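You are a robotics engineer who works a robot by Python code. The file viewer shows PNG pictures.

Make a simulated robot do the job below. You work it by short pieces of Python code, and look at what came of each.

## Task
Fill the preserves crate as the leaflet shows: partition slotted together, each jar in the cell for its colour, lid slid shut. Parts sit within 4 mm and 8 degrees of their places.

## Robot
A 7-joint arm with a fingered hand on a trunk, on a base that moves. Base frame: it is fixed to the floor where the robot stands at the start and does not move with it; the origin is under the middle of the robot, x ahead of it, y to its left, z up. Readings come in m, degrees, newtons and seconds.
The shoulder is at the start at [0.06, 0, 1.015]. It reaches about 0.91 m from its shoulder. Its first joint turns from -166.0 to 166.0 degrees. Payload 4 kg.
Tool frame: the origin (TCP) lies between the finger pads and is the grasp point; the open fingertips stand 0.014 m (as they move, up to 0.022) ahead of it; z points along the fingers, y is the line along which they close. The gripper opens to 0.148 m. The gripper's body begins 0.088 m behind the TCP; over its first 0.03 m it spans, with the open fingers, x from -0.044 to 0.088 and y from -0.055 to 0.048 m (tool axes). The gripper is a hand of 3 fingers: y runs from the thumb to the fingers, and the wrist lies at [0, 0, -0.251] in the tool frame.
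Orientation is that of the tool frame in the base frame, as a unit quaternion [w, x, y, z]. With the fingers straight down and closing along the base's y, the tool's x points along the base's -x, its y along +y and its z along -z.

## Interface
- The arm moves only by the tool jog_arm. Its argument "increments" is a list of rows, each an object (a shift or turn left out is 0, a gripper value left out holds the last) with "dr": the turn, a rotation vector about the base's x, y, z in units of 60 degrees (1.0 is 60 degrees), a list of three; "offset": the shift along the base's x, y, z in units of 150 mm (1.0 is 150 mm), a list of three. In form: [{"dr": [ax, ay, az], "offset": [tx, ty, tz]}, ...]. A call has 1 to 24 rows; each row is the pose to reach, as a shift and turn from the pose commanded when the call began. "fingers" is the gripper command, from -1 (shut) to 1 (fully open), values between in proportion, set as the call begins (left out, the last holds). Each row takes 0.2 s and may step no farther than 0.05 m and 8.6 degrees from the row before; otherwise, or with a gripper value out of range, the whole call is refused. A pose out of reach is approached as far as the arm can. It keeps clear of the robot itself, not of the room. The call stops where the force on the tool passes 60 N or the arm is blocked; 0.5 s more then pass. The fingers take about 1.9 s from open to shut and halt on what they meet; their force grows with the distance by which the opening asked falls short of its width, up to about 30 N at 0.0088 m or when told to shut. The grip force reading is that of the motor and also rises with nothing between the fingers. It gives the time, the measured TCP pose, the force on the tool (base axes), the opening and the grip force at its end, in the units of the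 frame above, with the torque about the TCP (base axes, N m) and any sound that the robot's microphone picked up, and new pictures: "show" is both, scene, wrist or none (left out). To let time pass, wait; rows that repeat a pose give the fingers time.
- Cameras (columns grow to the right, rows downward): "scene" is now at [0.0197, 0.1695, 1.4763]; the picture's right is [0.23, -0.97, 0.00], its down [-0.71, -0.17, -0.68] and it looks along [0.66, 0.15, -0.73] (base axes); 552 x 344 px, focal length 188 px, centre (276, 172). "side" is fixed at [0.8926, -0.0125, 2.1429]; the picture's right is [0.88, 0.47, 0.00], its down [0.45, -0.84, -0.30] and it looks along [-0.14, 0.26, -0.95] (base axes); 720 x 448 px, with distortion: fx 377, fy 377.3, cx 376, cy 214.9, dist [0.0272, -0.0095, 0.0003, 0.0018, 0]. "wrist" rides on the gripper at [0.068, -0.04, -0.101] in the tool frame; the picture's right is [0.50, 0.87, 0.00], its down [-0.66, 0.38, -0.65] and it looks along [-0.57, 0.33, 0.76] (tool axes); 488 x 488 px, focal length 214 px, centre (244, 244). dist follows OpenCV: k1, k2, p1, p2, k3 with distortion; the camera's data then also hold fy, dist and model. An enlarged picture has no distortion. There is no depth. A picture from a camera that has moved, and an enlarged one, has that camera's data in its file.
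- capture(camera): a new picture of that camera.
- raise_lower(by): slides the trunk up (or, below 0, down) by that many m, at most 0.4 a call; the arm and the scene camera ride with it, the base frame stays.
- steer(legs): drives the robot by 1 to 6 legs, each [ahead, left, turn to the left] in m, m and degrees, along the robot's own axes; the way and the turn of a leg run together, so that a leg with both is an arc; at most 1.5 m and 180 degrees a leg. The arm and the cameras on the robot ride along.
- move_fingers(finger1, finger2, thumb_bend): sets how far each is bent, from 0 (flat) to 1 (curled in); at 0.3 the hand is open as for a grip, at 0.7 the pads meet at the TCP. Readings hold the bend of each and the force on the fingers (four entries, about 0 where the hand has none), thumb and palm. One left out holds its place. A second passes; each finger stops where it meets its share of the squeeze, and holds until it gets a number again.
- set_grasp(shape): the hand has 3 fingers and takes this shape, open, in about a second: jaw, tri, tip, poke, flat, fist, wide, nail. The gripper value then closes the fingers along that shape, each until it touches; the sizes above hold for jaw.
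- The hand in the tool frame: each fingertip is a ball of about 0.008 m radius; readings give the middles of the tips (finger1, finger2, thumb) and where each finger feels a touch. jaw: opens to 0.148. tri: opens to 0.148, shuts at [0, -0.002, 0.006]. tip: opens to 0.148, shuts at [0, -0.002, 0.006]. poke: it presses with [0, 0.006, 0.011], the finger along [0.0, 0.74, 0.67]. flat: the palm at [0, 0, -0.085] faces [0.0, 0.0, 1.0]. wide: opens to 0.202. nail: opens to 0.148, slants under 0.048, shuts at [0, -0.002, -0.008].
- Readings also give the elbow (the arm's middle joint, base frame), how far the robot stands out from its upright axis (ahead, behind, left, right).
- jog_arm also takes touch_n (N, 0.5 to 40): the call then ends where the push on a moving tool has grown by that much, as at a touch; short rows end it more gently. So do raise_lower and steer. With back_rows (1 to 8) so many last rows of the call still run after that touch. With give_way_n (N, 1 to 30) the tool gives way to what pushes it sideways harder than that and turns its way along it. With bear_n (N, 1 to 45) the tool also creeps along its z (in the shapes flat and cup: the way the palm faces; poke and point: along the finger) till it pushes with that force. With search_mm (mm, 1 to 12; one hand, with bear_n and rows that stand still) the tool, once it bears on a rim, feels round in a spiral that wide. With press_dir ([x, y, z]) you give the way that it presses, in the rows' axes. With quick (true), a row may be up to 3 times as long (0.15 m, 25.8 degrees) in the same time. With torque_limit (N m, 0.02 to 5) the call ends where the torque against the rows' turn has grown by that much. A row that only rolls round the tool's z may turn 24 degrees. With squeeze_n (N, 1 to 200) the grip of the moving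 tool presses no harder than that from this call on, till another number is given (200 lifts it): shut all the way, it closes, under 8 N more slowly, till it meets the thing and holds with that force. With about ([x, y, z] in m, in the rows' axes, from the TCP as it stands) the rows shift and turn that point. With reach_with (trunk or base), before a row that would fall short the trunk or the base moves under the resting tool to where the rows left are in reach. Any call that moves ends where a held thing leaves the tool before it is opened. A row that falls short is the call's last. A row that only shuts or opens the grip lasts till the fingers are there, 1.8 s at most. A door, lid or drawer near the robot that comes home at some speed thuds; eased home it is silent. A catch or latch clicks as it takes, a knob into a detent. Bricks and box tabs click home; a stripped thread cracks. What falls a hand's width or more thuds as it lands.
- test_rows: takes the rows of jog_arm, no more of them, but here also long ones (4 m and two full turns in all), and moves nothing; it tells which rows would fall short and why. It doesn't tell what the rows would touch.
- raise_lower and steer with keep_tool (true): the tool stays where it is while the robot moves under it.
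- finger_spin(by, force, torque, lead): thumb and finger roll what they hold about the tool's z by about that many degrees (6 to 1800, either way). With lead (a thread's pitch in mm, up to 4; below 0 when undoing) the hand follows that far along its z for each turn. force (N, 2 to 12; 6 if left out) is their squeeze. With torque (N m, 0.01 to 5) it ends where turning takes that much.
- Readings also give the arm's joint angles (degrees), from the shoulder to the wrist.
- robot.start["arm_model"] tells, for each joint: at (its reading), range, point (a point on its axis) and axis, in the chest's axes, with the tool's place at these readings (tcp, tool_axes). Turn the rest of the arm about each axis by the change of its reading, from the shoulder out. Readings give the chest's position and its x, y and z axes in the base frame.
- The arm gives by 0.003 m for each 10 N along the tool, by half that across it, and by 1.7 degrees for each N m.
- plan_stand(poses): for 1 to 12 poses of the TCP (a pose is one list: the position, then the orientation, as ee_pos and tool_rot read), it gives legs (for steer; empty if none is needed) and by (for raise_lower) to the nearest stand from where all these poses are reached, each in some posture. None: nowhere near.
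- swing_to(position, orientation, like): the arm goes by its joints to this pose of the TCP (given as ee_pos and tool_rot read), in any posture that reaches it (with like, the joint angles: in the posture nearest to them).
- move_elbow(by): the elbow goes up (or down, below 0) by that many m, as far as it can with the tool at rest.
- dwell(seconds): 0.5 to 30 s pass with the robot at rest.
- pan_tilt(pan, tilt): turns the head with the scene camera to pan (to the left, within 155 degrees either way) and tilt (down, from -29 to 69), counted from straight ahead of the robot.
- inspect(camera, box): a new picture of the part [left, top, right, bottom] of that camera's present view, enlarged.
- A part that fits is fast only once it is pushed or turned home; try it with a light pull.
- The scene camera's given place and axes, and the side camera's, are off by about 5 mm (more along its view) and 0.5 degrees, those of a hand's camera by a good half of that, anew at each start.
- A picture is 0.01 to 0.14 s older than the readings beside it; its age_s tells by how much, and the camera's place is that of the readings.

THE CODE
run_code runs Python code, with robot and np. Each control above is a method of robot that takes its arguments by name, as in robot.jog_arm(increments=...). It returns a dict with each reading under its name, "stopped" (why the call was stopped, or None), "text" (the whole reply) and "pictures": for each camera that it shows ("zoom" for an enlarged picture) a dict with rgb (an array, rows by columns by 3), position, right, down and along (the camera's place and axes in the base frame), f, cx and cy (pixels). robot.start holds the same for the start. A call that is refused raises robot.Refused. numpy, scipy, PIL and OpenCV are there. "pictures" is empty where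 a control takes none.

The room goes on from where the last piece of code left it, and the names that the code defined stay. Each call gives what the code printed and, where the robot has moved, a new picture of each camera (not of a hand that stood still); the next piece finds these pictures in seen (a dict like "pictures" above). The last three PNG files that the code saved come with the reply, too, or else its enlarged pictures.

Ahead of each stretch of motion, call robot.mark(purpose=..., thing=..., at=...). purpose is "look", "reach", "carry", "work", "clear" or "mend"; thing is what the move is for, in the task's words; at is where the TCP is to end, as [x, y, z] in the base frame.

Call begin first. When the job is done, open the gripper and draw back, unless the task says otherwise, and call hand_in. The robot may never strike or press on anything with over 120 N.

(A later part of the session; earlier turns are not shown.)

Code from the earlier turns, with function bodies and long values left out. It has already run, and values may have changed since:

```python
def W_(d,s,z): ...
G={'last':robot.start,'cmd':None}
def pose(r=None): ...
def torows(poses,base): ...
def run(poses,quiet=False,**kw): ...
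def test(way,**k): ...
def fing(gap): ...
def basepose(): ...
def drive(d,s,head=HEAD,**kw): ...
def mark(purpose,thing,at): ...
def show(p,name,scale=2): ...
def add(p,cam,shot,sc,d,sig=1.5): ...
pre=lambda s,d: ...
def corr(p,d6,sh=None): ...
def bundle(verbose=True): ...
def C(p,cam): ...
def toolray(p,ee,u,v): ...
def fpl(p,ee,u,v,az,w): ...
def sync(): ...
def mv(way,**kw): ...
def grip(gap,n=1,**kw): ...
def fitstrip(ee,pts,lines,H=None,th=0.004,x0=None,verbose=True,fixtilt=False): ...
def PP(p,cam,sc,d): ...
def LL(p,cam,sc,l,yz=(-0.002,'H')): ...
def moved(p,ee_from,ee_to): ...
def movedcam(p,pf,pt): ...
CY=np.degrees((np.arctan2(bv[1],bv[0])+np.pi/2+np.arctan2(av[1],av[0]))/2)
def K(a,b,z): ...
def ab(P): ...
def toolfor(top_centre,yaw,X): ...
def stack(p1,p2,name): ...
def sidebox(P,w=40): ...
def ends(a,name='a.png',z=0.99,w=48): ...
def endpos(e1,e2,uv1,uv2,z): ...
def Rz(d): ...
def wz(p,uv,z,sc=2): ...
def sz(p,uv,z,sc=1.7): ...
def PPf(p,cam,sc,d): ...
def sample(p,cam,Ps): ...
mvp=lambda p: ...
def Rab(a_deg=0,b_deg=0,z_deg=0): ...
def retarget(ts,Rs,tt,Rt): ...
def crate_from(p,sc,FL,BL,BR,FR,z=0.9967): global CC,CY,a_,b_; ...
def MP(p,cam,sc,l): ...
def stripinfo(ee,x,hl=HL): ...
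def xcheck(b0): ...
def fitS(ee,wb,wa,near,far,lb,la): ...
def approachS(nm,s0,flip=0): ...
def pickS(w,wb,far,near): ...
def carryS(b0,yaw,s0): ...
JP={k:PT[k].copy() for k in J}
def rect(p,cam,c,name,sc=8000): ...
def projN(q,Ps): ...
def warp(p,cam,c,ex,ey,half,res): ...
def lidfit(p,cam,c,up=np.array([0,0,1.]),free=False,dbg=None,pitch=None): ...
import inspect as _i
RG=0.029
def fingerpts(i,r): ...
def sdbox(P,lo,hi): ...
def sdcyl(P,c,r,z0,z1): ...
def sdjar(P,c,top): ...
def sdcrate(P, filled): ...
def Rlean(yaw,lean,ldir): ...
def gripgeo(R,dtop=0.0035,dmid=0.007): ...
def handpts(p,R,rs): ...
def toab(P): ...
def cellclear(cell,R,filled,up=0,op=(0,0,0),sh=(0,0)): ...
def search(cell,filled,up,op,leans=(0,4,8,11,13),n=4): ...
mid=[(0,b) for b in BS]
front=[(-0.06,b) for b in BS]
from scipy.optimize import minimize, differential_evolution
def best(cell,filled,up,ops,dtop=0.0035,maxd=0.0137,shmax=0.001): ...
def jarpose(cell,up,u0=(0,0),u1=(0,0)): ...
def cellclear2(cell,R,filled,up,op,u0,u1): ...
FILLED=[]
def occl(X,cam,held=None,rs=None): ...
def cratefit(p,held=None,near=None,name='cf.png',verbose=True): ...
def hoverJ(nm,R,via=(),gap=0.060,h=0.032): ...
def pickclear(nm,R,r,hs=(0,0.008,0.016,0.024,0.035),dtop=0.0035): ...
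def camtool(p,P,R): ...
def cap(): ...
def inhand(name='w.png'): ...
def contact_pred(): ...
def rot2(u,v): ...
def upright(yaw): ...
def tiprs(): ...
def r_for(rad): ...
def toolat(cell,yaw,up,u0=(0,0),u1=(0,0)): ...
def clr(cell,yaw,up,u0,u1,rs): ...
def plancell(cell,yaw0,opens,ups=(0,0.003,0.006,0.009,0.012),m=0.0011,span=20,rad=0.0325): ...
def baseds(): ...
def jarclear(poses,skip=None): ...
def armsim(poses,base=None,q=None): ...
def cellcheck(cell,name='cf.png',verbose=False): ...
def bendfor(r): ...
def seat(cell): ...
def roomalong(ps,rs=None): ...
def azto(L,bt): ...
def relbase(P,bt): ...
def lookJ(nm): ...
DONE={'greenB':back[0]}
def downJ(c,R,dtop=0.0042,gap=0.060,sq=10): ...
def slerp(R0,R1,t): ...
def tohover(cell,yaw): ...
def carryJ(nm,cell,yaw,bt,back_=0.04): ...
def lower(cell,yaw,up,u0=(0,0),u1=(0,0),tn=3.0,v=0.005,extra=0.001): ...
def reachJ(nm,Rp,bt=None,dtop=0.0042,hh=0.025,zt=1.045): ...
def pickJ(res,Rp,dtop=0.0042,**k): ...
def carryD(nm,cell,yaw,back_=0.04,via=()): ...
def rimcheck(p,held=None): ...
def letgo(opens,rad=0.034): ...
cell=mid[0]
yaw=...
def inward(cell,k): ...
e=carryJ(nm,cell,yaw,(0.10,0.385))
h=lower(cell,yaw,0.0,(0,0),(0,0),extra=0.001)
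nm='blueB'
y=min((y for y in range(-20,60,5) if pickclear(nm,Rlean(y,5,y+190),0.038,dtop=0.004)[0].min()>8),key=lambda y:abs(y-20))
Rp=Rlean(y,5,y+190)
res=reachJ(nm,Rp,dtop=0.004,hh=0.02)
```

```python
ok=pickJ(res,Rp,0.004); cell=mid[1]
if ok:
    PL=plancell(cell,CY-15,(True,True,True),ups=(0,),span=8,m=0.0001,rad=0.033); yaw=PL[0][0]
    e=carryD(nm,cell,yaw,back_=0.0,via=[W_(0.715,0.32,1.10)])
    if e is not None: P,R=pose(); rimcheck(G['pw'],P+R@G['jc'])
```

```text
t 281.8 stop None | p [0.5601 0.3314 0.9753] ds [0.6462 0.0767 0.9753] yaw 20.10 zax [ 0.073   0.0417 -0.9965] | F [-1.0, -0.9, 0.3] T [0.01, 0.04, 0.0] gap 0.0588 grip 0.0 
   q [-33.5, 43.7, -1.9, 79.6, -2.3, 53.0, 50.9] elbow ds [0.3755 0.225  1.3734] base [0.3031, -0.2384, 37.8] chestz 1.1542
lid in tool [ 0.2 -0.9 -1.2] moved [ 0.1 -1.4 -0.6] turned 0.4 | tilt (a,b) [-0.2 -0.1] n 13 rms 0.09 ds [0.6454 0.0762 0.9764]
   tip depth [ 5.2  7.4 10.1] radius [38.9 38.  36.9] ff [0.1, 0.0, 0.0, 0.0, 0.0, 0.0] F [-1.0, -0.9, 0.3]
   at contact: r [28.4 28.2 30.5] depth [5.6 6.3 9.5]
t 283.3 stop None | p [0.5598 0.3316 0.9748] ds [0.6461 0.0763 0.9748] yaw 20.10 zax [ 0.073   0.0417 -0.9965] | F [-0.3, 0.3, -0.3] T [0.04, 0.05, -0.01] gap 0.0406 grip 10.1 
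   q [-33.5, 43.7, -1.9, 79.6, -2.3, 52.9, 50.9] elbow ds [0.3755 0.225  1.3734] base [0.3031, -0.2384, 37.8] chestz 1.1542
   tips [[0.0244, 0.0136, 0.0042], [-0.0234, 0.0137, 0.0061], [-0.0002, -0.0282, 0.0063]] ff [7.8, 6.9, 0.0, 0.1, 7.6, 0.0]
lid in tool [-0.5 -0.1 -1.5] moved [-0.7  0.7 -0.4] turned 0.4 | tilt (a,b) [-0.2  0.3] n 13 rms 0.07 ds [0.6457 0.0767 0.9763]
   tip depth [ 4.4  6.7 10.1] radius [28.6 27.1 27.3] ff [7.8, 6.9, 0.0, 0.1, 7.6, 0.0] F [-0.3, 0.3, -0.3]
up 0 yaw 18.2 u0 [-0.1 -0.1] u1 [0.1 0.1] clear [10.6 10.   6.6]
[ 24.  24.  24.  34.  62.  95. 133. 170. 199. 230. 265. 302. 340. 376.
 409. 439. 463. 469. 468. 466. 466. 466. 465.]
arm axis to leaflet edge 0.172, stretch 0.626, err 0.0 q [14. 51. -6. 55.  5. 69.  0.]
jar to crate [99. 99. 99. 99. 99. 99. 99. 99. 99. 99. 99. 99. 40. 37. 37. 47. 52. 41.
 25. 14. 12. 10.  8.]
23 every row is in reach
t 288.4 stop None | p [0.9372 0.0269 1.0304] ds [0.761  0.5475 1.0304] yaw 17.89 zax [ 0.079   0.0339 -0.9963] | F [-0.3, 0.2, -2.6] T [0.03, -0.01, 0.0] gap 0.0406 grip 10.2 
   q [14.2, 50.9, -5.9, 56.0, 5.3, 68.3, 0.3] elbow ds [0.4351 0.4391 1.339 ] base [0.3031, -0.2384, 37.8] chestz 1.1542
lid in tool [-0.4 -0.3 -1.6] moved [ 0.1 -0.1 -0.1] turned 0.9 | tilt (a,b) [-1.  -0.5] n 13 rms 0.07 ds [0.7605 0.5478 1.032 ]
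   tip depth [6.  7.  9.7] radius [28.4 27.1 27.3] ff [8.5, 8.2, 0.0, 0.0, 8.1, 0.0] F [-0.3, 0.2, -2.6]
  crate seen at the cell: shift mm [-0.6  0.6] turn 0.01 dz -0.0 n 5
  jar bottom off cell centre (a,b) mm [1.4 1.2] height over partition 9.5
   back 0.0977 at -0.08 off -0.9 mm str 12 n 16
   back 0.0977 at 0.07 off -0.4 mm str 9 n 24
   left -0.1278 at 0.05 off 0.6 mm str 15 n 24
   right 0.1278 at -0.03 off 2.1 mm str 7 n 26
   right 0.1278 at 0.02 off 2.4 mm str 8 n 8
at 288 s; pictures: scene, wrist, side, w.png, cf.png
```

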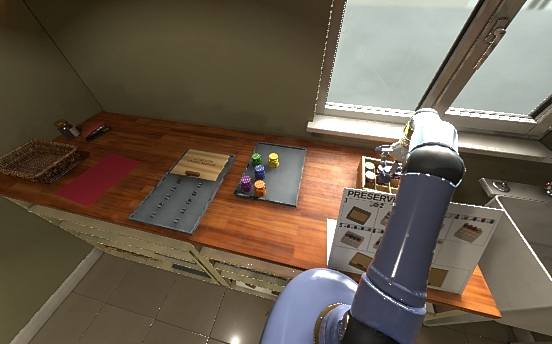

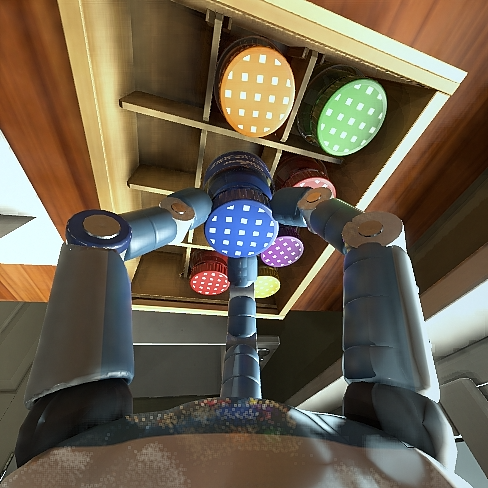

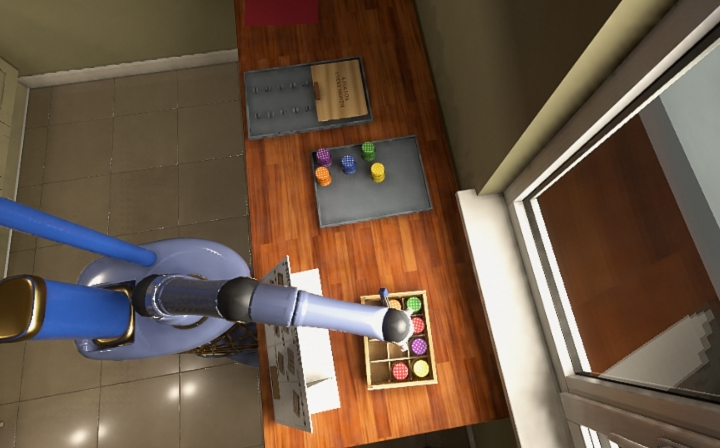

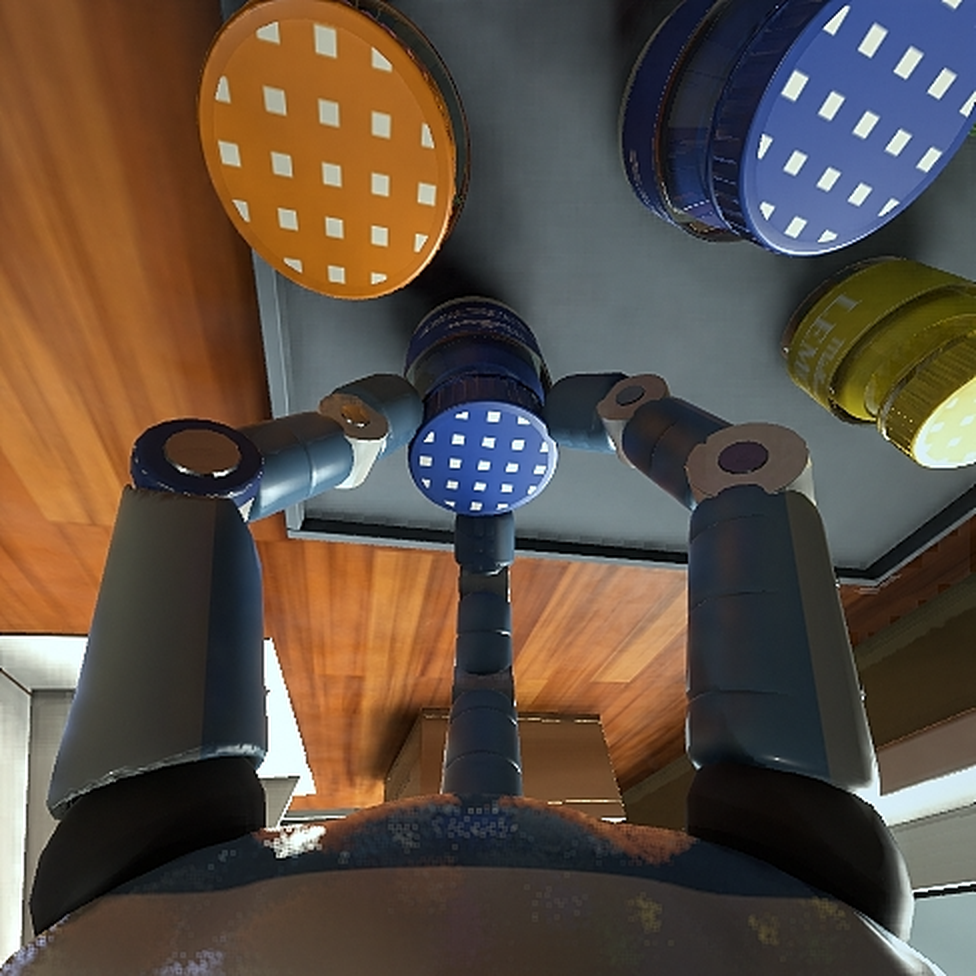

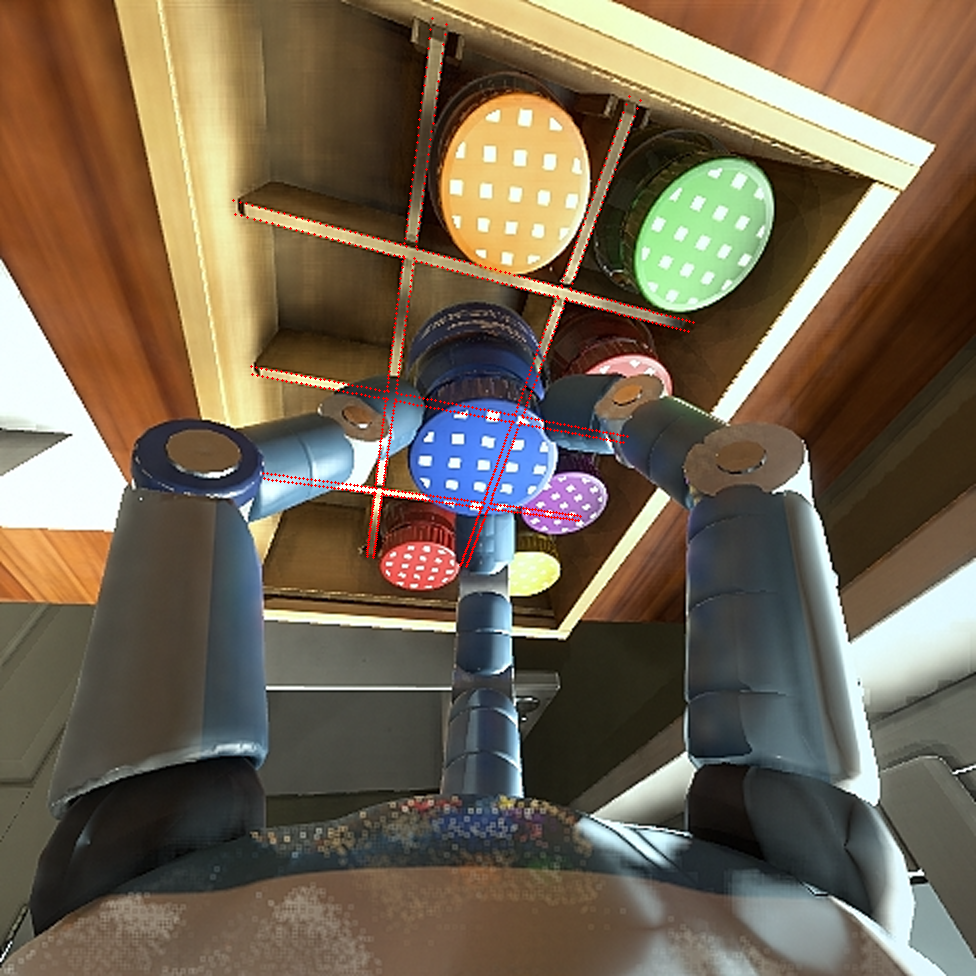

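```python
h=lower(cell,yaw,0.0,(0,0),(0,0),extra=0.001)
if h<0.004:
    P,R=pose(); mark('clear',nm[:-1]+' jar',P+[0,0,0.06]); r=letgo((1,1,1),0.0335); f=seat(cell)
# grips for what is left
FL2=FILLED+[cell]
for ln in (9,11,13):
    for ld in (180,165,150):
        R=Rlean(CY,ln,CY+ld); print(ln,ld,np.round(gripgeo(R,0.004)[2]*1000,1),np.round(cellclear(mid[2],R,FL2,0,(0.003,)*3)*1000,1))
```

```text
room on the way [32.5, 28.7, 25.2, 21.9, 19.0, 16.7, 15.0, 14.0, 10.8, 6.2]
t 291.4 stop stopped in row 11: the force on the tool changed by as much as was asked; the commanded pose now lies on the row's line, as far along as the tool got | p [0.9359 0.0282 0.9794] ds [0.7608 0.5457 0.9794] yaw 18.36 zax [ 0.0568  0.0378 -0.9977] | F [-0.9, -0.5, -0.5] T [0.0, -0.02, -0.04] gap 0.0405 grip 9.9 
   q [14.6, 54.7, -5.2, 58.0, 5.8, 63.6, -0.6] elbow ds [0.4466 0.4439 1.3205] base [0.3031, -0.2384, 37.8] chestz 1.1542
lid in tool [-0.1 -0.2 -2. ] moved [ 0.3  0.1 -0.4] turned 0.7 | tilt (a,b) [-0.2 -0.4] n 13 rms 0.11 ds [0.7605 0.5457 0.9813]
   tip depth [ 6.1  6.  10. ] radius [28.1 27.7 27.5] ff [9.3, 8.8, 0.0, 0.0, 8.5, 0.0] F [-0.9, -0.5, -0.5]
  jar over the floor 0.4 mm
{'finger1': 0.569, 'finger2': 0.567, 'thumb_bend': 0.563} | t 292.4 F [-0.4, -1.0, -0.2] bend [0.56, 0.56, 0.56] ff [0.1, 0.1, 0.0, 0.0, 0.0, 0.0] r [33.8 33.4 33.2] []
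seated: off [ 0.5 -2.8] z 1.8 tilt [0.1 0.2] n 13
9 180 [ 4.   4.  10.9] [3.3 3.3 5.7]
9 165 [ 6.1  4.  11.7] [2.2 3.6 5. ]
9 150 [ 8.   4.  11.9] [1.2 4.  4.8]
11 180 [ 4.   4.  12.4] [3.1 3.1 4.1]
11 165 [ 6.5  4.  13.4] [1.8 3.5 3.2]
11 150 [ 8.9  4.  13.7] [0.4 4.  2.9]
13 180 [ 4.  4. 14.] [3.  3.  2.4]
13 165 [ 7.   4.  15.1] [1.2 3.4 1.3]
13 150 [ 9.8  4.  15.5] [-0.4  4.   1. ]
at 292 s; pictures: scene, wrist, side, w.png
```

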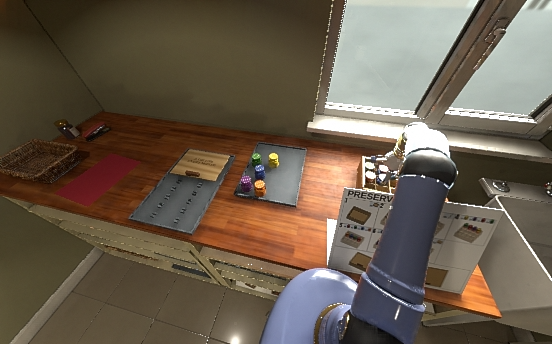

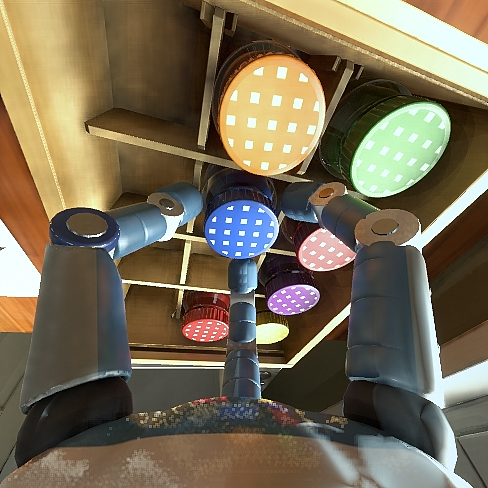

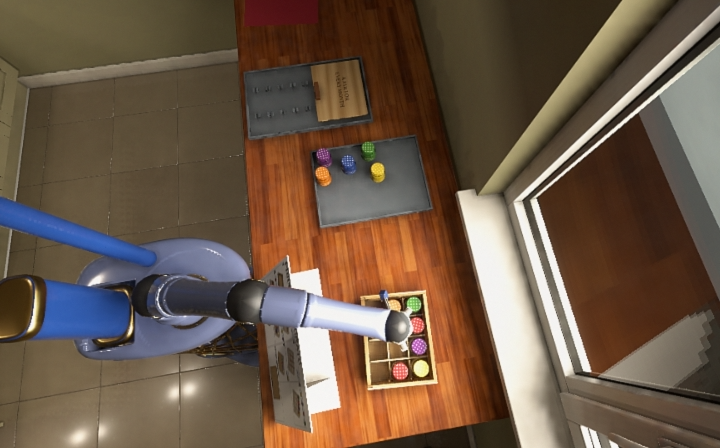

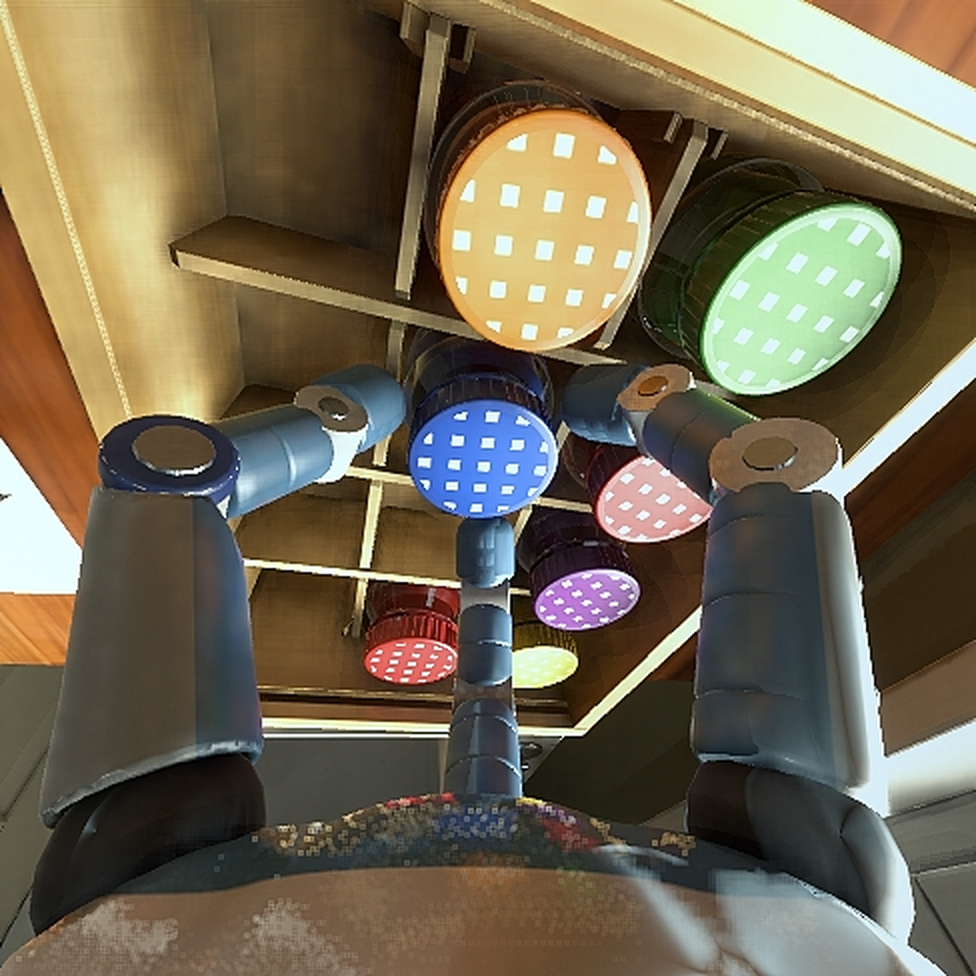

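```python
FILLED.append(cell); DONE[nm]=cell
nm='greenA'; bt=(0.10,0.278); az=azto(JP[nm],bt); print(az)
y=min((y for y in np.arange(az-30,az+30,2) if pickclear(nm,Rlean(y,12.5,y+180),0.038,dtop=0.004)[0].min()>6),key=lambda y:abs(y-az+2)); print(y)
Rp=Rlean(y,12.5,y+180); res=reachJ(nm,Rp,bt=bt,dtop=0.004)
```

```text
65.82542173538106
51.825421735381056
[  1  10  30  54  52  42  45  53 267 229 191 154 119  89  66  53  46  43] | at the jar (array([81.7, 23.6,  6.5]), array([7.5, 7.5, 3.4])) [ 4.   4.  13.6]
arm axis to leaflet edge 0.151, stretch 0.642, err 0.0 q [-29.  59.   1.  42.  -5.  67.  17.]
arm axis to leaflet edge 0.220, stretch 0.647, err 0.0 q [-29.  65.   1.  39.  -5.  64.  17.]
18 every row is in reach
t 296.3 stop None | p [0.6301 0.4263 1.0295] ds [0.7594 0.0437 1.0295] yaw 52.02 zax [ 0.1418  0.1676 -0.9756] | F [0.9, -1.3, 0.0] T [0.02, -0.01, 0.03] gap 0.0434 grip 0.1 
   q [-29.2, 57.8, 1.2, 43.7, -5.2, 66.5, 17.0] elbow ds [0.4242 0.2179 1.3007] base [0.3031, -0.2384, 37.8] chestz 1.1542
t 297.9 stop None | p [0.5779 0.5038 1.029 ] ds [ 0.765  -0.0495  1.029 ] yaw 51.50 zax [ 0.1433  0.1689 -0.9752] | F [-0.5, 0.7, -0.7] T [0.01, 0.0, 0.0] gap 0.0434 grip 0.0 
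   q [-29.2, 57.8, 1.2, 43.7, -5.1, 66.4, 17.0] elbow ds [0.4307 0.1225 1.3037] base [0.2449, -0.1496, 37.2] chestz 1.1535
   base ds [0.1038 0.2675 0.    ] chest ds [0.1051 0.2696 1.1535]
lid flat: shift ds mm [-1.8  2.2  0. ] n 12 rms 0.04 | free [-1.1  2.7 -1.3] up [-0.3  0. ] rms 0.03
at 298 s; pictures: scene, wrist, side, w.png
```

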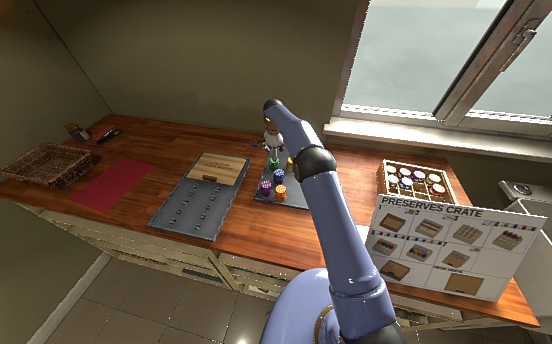

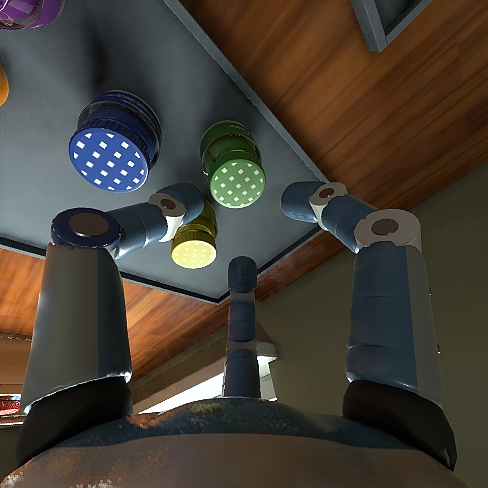

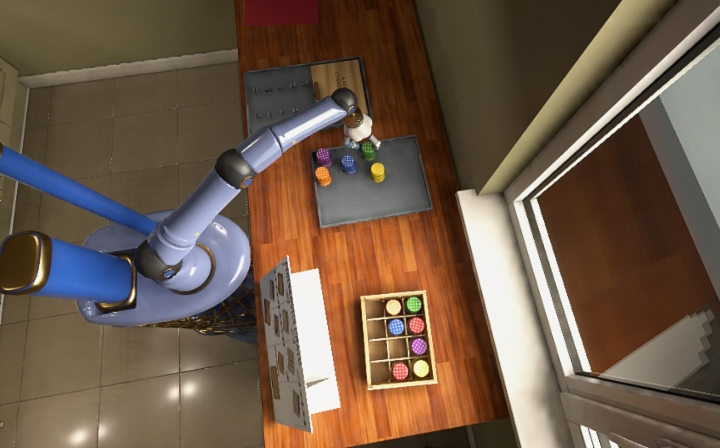

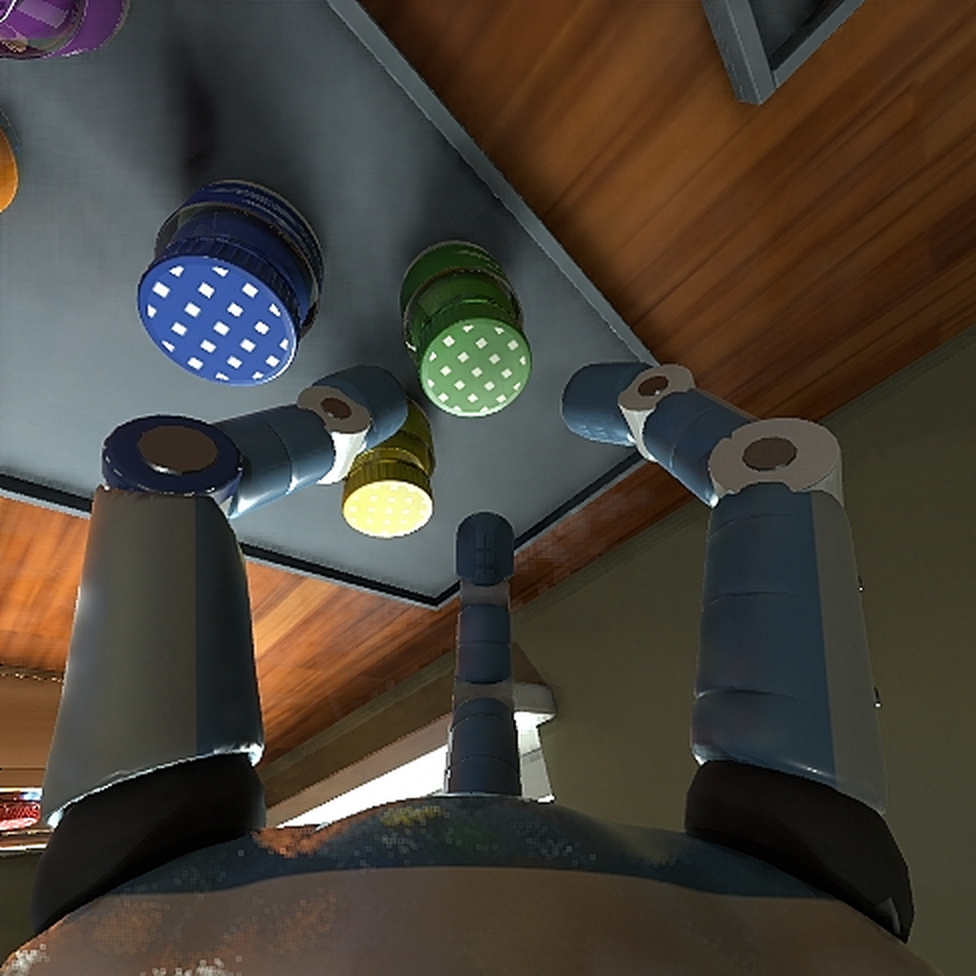

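```python
src=_i.getsource(armsim).replace("    print('arm axis","    G['leaf']=worst; print('arm axis"); exec(src)
src=_i.getsource(carryD).replace("or min(cr)<0.002:","or min(cr)<0.002 or G['leaf']<0.095:"); exec(src)
ok=pickJ(res,Rp,0.004); cell=mid[2]
if ok:
    PL=plancell(cell,CY,(True,True,True),ups=(0,),span=5,m=0.0001,rad=0.032); yaw=PL[0][0]
    armsim([toolat(cell,yaw,0)],q=[25,58,0,45,0,70,0])
    e=carryD(nm,cell,yaw,back_=0.03)
    if e is not None: P,R=pose(); rimcheck(G['pw'],P+R@G['jc'])
```

```text
t 300.7 stop None | p [0.5808 0.5104 0.9747] ds [ 0.7713 -0.053   0.9747] yaw 51.95 zax [ 0.1331  0.1727 -0.9759] | F [0.3, -0.6, 0.6] T [-0.02, 0.02, 0.02] gap 0.0598 grip 0.1 
   q [-28.7, 61.8, 1.5, 45.4, -4.9, 60.6, 16.5] elbow ds [0.44   0.1218 1.2809] base [0.2451, -0.1499, 37.2] chestz 1.1535
lid in tool [ 1.2  2.  -0.7] moved [1.2 0.5 0.2] turned 0.2 | tilt (a,b) [-0.2  0. ] n 11 rms 0.03 ds [ 0.7728 -0.0546  0.9759]
   tip depth [ 2.1  3.1 14.5] radius [36.8 38.8 36.8] ff [0.0, 0.0, 0.0, 0.2, 0.1, 0.0] F [0.3, -0.6, 0.6]
   at contact: r [30.5 28.4 29.1] depth [ 3.7  4.  13.3]
t 302.4 stop None | p [0.5815 0.5097 0.9751] ds [ 0.7714 -0.052   0.9751] yaw 51.95 zax [ 0.1331  0.1727 -0.9759] | F [0.7, -0.2, 0.0] T [0.03, 0.03, -0.01] gap 0.0408 grip 10.1 
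   q [-28.7, 61.8, 1.5, 45.5, -4.9, 60.5, 16.5] elbow ds [0.44   0.1218 1.2809] base [0.2451, -0.1499, 37.2] chestz 1.1535
   tips [[0.0251, 0.0152, 0.0058], [-0.023, 0.0128, 0.0053], [-0.0004, -0.0257, 0.0055]] ff [8.7, 8.8, 0.0, 0.0, 8.4, 0.0]
lid in tool [ 1.   1.6 -1.7] moved [-0.2 -0.4 -0.9] turned 0.5 | tilt (a,b) [-0.6  0.2] n 11 rms 0.03 ds [ 0.7724 -0.0533  0.9771]
   tip depth [ 4.5  4.5 12.7] radius [28.3 27.  25.3] ff [8.7, 8.8, 0.0, 0.0, 8.4, 0.0] F [0.7, -0.2, 0.0]
up 0 yaw 33.3 u0 [-0.1  0. ] u1 [0.1 0. ] clear [3.  2.2 2.2]
arm axis to leaflet edge 0.115, stretch 0.638, err 0.0 q [ 34.  62.   7.  45.  -0.  63. -27.]
[ 32.  30.  26.  31.  46.  46.  47.  54.  81. 115. 152. 191. 231. 271.
 311. 352. 392. 430. 465. 496. 522. 529. 527. 526. 526. 526. 525.]
arm axis to leaflet edge 0.138, stretch 0.652, err 0.0 q [ 31.  60.  -3.  40.   8.  70. -30.]
jar to crate [99. 99. 99. 99. 99. 99. 99. 99. 99. 99. 99. 99. 99. 99. 51. 34. 34. 40.
 51. 52. 52. 41. 25. 14. 12. 10.  8.]
27 every row is in reach
t 309.5 stop None | p [ 0.9677 -0.0249  1.0299] ds [0.7538 0.6072 1.0299] yaw 33.51 zax [ 0.1723  0.1062 -0.9793] | F [-0.1, 0.6, -2.1] T [0.01, 0.01, -0.02] gap 0.0408 grip 9.8 
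   q [30.6, 59.2, -2.3, 40.9, 7.6, 69.6, -29.8] elbow ds [0.4292 0.4291 1.2967] base [0.2451, -0.1499, 37.2] chestz 1.1535
lid in tool [ 0.7  2.  -0.9] moved [-0.3  0.4  0.8] turned 1.3 | tilt (a,b) [-0.8 -1.2] n 8 rms 0.05 ds [0.7557 0.6066 1.0312]
   tip depth [ 3.7  5.  11.5] radius [27.6 25.9 26.1] ff [9.0, 8.3, 0.1, 0.0, 6.7, 0.0] F [-0.1, 0.6, -2.1]
  crate seen at the cell: shift mm [0.1 1.3] turn 0.13 dz 0.2 n 9
  jar bottom off cell centre (a,b) mm [0.1 0.3] height over partition 8.5
   back 0.0977 at -0.05 off 0.3 mm str 14 n 20
   back 0.0977 at 0.08 off 1.1 mm str 10 n 15
   right 0.1278 at -0.01 off 3.2 mm str 6 n 13
   right 0.1278 at 0.02 off 3.5 mm str 6 n 13
at 310 s; pictures: scene, wrist, side, w.png, cf.png
```

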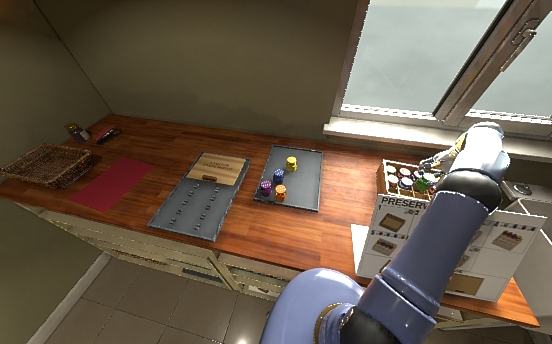

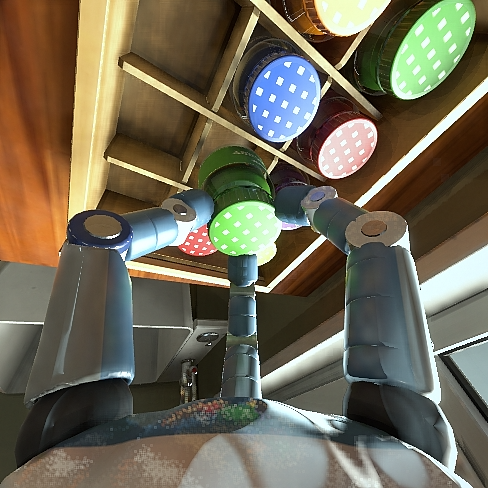

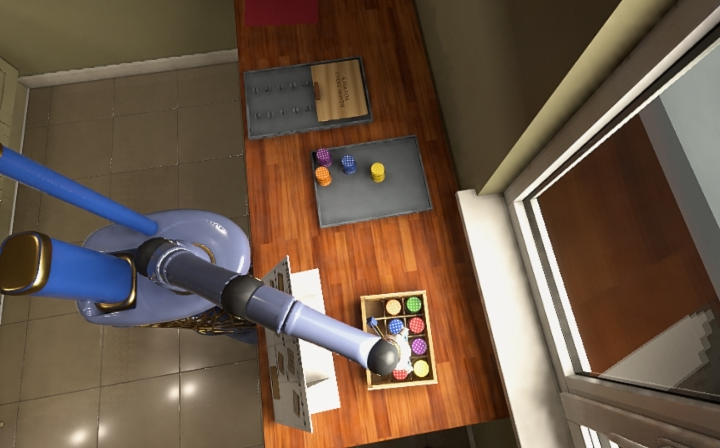

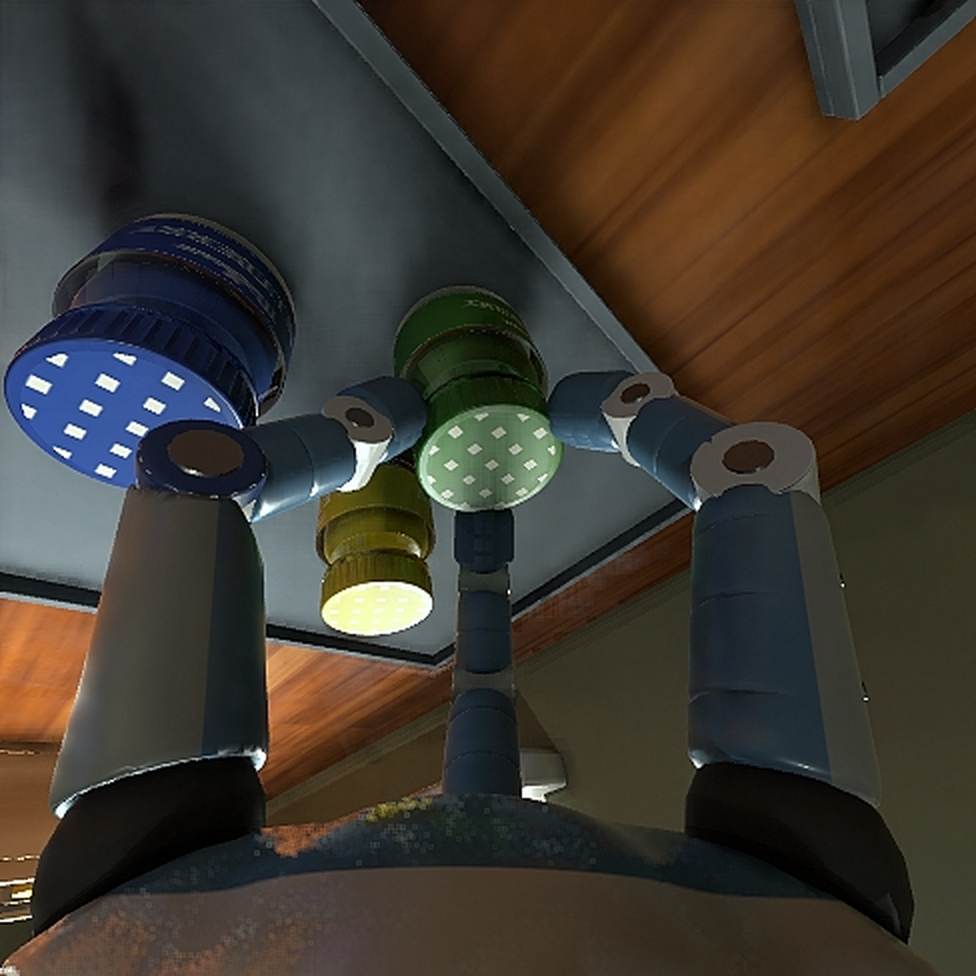

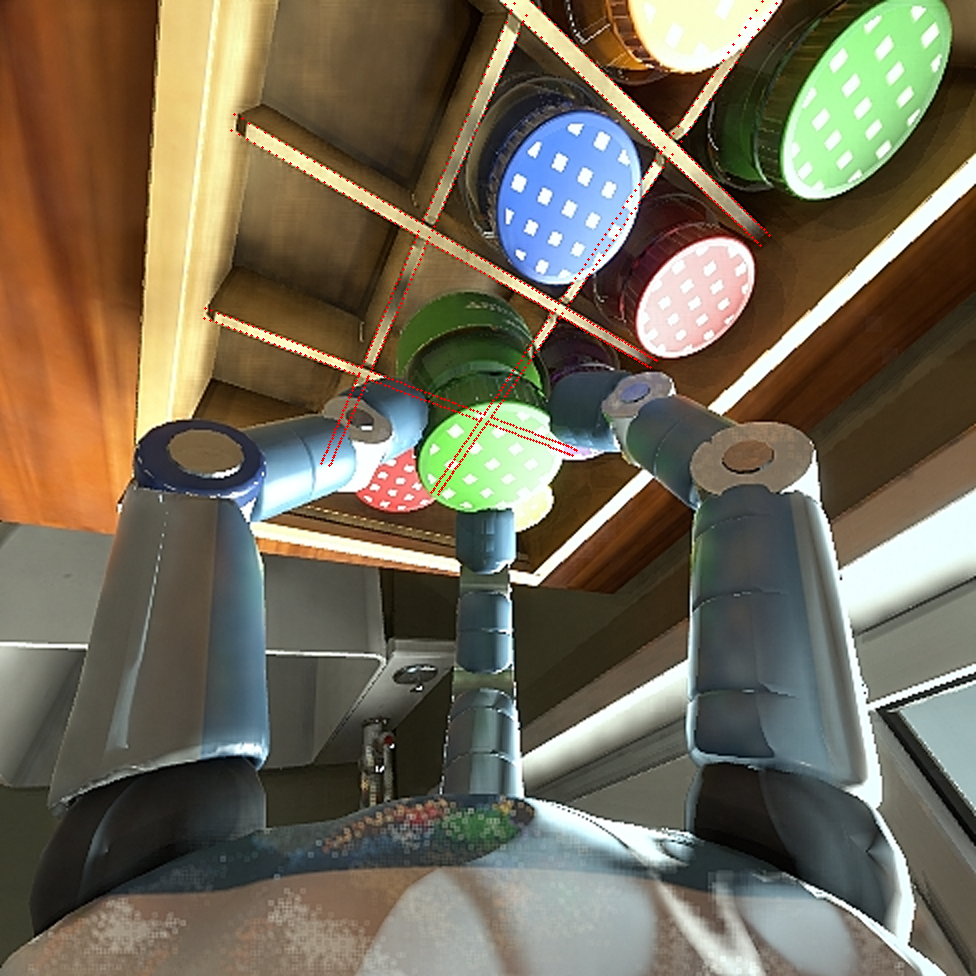

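```python
src=_i.getsource(lidfit).replace("cv[1]/cv[0]>1.5","cv[1]/cv[0]>2.3").replace("4.5e-6<A<14e-6","4.0e-6<A<17e-6"); exec(src)
e=cellcheck(cell,name=None); e=cellcheck(cell,name=None)
if np.abs(e).max()<0.004:
    h=lower(cell,yaw,0.0,(0,0),(0,0),extra=0.0007)
    if h<0.004:
        P,R=pose(); mark('clear',nm[:-1]+' jar',P+[0,0,0.06]); r=letgo((1,1,1),(0.0318,0.0318,0.0335)); f=seat(cell)
```

```text
lid in tool [ 0.8  2.  -1. ] moved [ 0.1 -0.1 -0.2] turned 0.0 | tilt (a,b) [-0.8 -1.2] n 10 rms 0.06 ds [0.7556 0.6065 1.0313]
   tip depth [ 3.9  5.1 11.6] radius [27.6 26.  26. ] ff [9.0, 8.3, 0.1, 0.0, 6.7, 0.0] F [-0.1, 0.6, -2.1]
  crate seen at the cell: shift mm [0.1 1.3] turn 0.13 dz 0.2 n 9
  jar bottom off cell centre (a,b) mm [0.  0.2] height over partition 8.6
lid in tool [ 0.8  2.  -1. ] moved [ 0. -0. -0.] turned 0.0 | tilt (a,b) [-0.8 -1.2] n 10 rms 0.06 ds [0.7556 0.6065 1.0313]
   tip depth [ 3.9  5.1 11.7] radius [27.6 26.  26. ] ff [9.0, 8.3, 0.1, 0.0, 6.7, 0.0] F [-0.1, 0.6, -2.1]
  crate seen at the cell: shift mm [0.1 1.3] turn 0.13 dz 0.2 n 9
  jar bottom off cell centre (a,b) mm [0.  0.2] height over partition 8.6
room on the way [30.8, 26.8, 22.8, 19.1, 15.7, 12.7, 10.1, 8.2, 6.1, 3.8]
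t 312.2 stop None | p [ 0.9687 -0.0257  0.9794] ds [0.7541 0.6084 0.9794] yaw 32.72 zax [ 0.1486  0.1231 -0.9812] | F [-0.5, 0.5, -0.1] T [-0.01, 0.0, -0.02] gap 0.0408 grip 10.3 
   q [31.4, 63.1, -1.5, 42.0, 8.4, 65.9, -30.5] elbow ds [0.4346 0.4379 1.2745] base [0.2451, -0.1499, 37.2] chestz 1.1536
lid in tool [ 0.8  2.  -1.5] moved [ 0.   0.1 -0.4] turned 0.7 | tilt (a,b) [0.4 0.9] n 12 rms 0.06 ds [0.7559 0.6078 0.9812]
   tip depth [ 4.3  5.4 12.3] radius [27.6 27.2 25.8] ff [9.2, 8.2, 0.0, 0.0, 6.6, 0.0] F [-0.5, 0.5, -0.1]
  jar over the floor 0.1 mm
{'finger1': 0.569, 'finger2': 0.577, 'thumb_bend': 0.566} | t 313.2 F [0.9, -0.3, 0.7] bend [0.56, 0.57, 0.56] ff [0.1, 0.0, 0.0, 0.0, 0.0, 0.0] r [34.1 31.9 33.5] []
seated: off [-0.3 -0.8] z -0.4 tilt [-0.2 -0.4] n 11
at 313 s; pictures: scene, wrist, side, w.png
```

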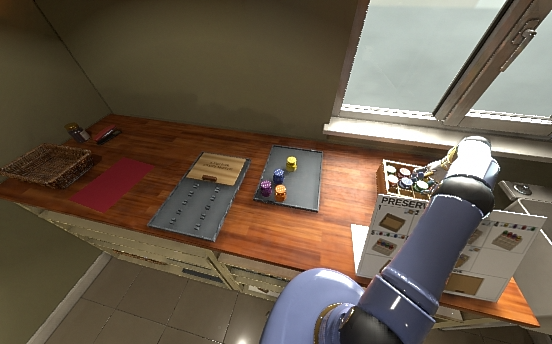

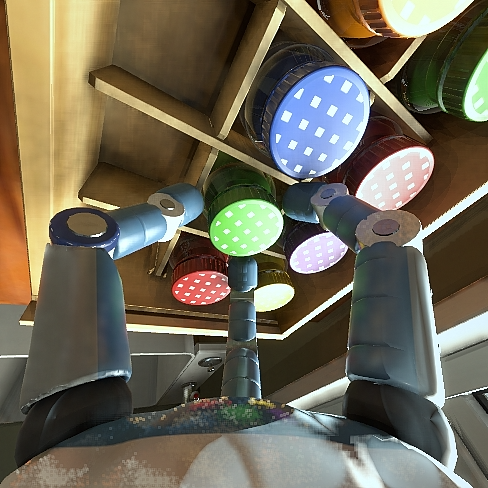

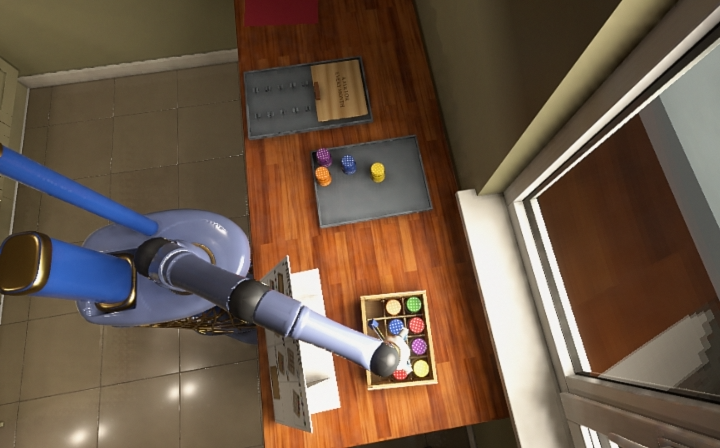

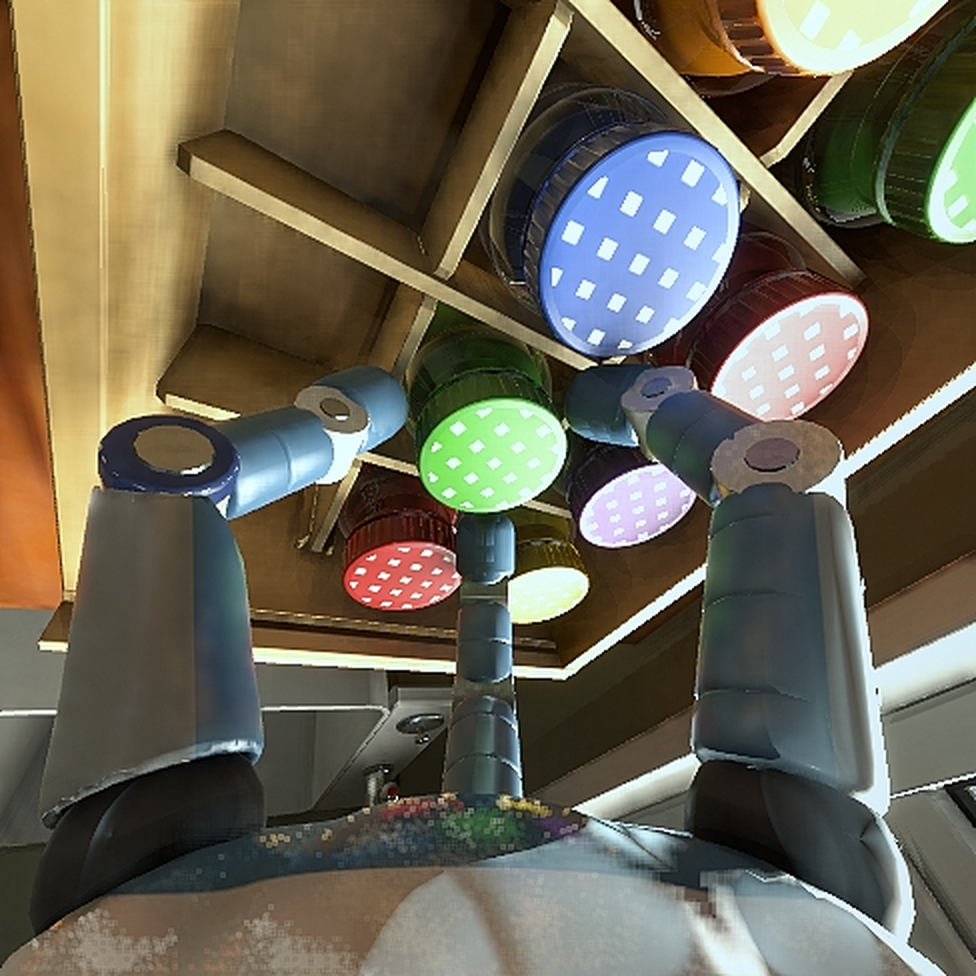

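```python
FILLED.append(cell); DONE[nm]=cell
def frontopt(cell,filled,up,yaw0,opens,span=30,maxd=0.0185,m=0.0011,dtop=0.004,seed=1):
    def ev(x):
        ln=np.hypot(x[1],x[2]); R=Rlean(CY+x[0],ln,CY+np.degrees(np.arctan2(x[2],x[1]))); off,r,dp=gripgeo(R,dtop)
        rad=np.where(opens,0.0322,np.interp(dp,[0.011,0.017],[0.028,0.025])); L,D=jarpose(cell,up,x[3:5]/1000,x[5:7]/1000)
        P,rd=handpts(L+D@off,D@R,r*rad/RG); return (sdcrate(toab(P),filled)-rd).min(1),dp,ln
    def f(x):
        c,dp,ln=ev(x); return -c.min()*1000+max(0,dp.max()-maxd)*5000+0.08*np.abs(x[3:]).sum()+0.02*ln
    s=differential_evolution(f,[(yaw0-span,yaw0+span),(-21,21),(-21,21)]+[(-m*1e3,m*1e3)]*4,seed=seed,maxiter=45,popsize=9,tol=1e-3,polish=False); x=s.x; c,dp,ln=ev(x)
    print('up %.0f'%(up*1e3),opens,'yaw %.0f lean %.1f dir %.0f'%(x[0],ln,np.degrees(np.arctan2(x[2],x[1]))),'u0',np.round(x[3:5],1),'u1',np.round(x[5:],1),'clear',np.round(c*1e3,1),'depth',np.round(dp*1e3,1)); return x
print('front left corner')
for up in (0.004,0.007,0.010):
    for opens in ((0,1,0),(0,1,1)): frontopt(front[0],FILLED,up,-40,opens)
print('front inner')
for up in (0.0,0.003):
    for opens in ((0,1,1),(0,1,0),(0,0,1)): frontopt(front[1],FILLED+[front[0],front[2]],up,-60,opens,maxd=0.0137)
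```

```text
front left corner
up 4 (0, 1, 0) yaw -46 lean 16.3 dir -106 u0 [ 0.1 -1. ] u1 [0.9 1. ] clear [-0.3  1.5 -0.3] depth [ 4.1 16.7  4. ]
up 4 (0, 1, 1) yaw -46 lean 17.9 dir -105 u0 [-0.9 -1. ] u1 [1.  0.9] clear [-1.5  0.4 -1.6] depth [ 4.  17.9  4. ]
up 7 (0, 1, 0) yaw -45 lean 15.6 dir -105 u0 [ 0.2 -1.1] u1 [1.1 1. ] clear [1.1 4.9 1.1] depth [ 4. 16.  4.]
up 7 (0, 1, 1) yaw -44 lean 17.6 dir -105 u0 [-1. -1.] u1 [1.1 1.1] clear [-0.3  3.3 -0.3] depth [ 4.  17.7  4.1]
up 10 (0, 1, 0) yaw -40 lean 8.1 dir -99 u0 [-0.7 -1. ] u1 [1.  0.9] clear [ 2.4 14.1  2.4] depth [ 4.1 10.2  4. ]
up 10 (0, 1, 1) yaw -42 lean 16.8 dir -102 u0 [-1.1 -1.1] u1 [1.  1.1] clear [1.2 6.8 1.2] depth [ 4. 17.  4.]
front inner
up 0 (0, 1, 1) yaw -63 lean 8.0 dir 117 u0 [ 0.1 -0.1] u1 [-0.1  0. ] clear [-1.2 -1.2 -1.2] depth [ 4.   4.  10.1]
up 0 (0, 1, 0) yaw -56 lean 7.6 dir -118 u0 [0.1 0. ] u1 [-0.4 -0.4] clear [-0.7 -0.7 -0.7] depth [4.1 9.9 4.2]
up 0 (0, 0, 1) yaw -59 lean 7.6 dir -119 u0 [ 0.3 -0. ] u1 [-0.2 -0. ] clear [-0.9 -0.8 -0.9] depth [4.1 9.9 4.1]
up 3 (0, 1, 1) yaw -62 lean 7.7 dir 118 u0 [ 0.1 -0.1] u1 [0.  0.1] clear [0.1 0.1 0.1] depth [ 4.   4.1 10. ]
up 3 (0, 1, 0) yaw -61 lean 7.7 dir 121 u0 [0.  0.2] u1 [-0.2  0.8] clear [0.4 0.4 0.4] depth [ 4.   4.2 10. ]
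up 3 (0, 0, 1) yaw -59 lean 7.1 dir -119 u0 [0.  0.1] u1 [-0.3  0.2] clear [0.4 0.4 0.4] depth [4.3 9.7 4.3]
at 313 s; pictures: none, as the robot has not moved
```

```python
nm='purpleA'
y=min((y for y in range(-70,70,4) if pickclear(nm,Rlean(y,15.5,y-60),0.038,dtop=0.0042)[0].min()>6),key=lambda y:abs(y-15)); print(y)
Rp=Rlean(y,15.5,y-60); res=reachJ(nm,Rp,dtop=0.0042)
```

```text
34
[  1   7  26  50  63  60  49  41  43  57 266 232 201 172 145 113  84  65
  56  42  36  32] | at the jar (array([59.7,  8.5, 41. ]), array([7. , 2.3, 7. ])) [ 4.2 16.2  4.2]
arm axis to leaflet edge 0.114, stretch 0.650, err 0.0 q [-23.  41.   9.  77.  11.  62.  27.]
arm axis to leaflet edge 0.253, stretch 0.553, err 0.0 q [-23.  45.   9.  80.  11.  56.  26.]
22 every row is in reach
t 318.1 stop None | p [0.4641 0.414  1.0284] ds [ 0.6201 -0.0473  1.0284] yaw 34.96 zax [-0.2427  0.1133 -0.9635] | F [0.4, 0.1, 0.3] T [0.04, 0.03, 0.02] gap 0.0437 grip 0.0 
   q [-22.7, 40.6, 8.8, 77.0, 11.1, 62.6, 27.5] elbow ds [0.3917 0.1709 1.3847] base [0.2451, -0.1499, 37.2] chestz 1.1535
lid flat: shift ds mm [1.  1.2 0. ] n 13 rms 0.05 | free [ 1.2  1.6 -1.5] up [-0.5 -0.1] rms 0.04
at 318 s; pictures: scene, wrist, side, w.png
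```

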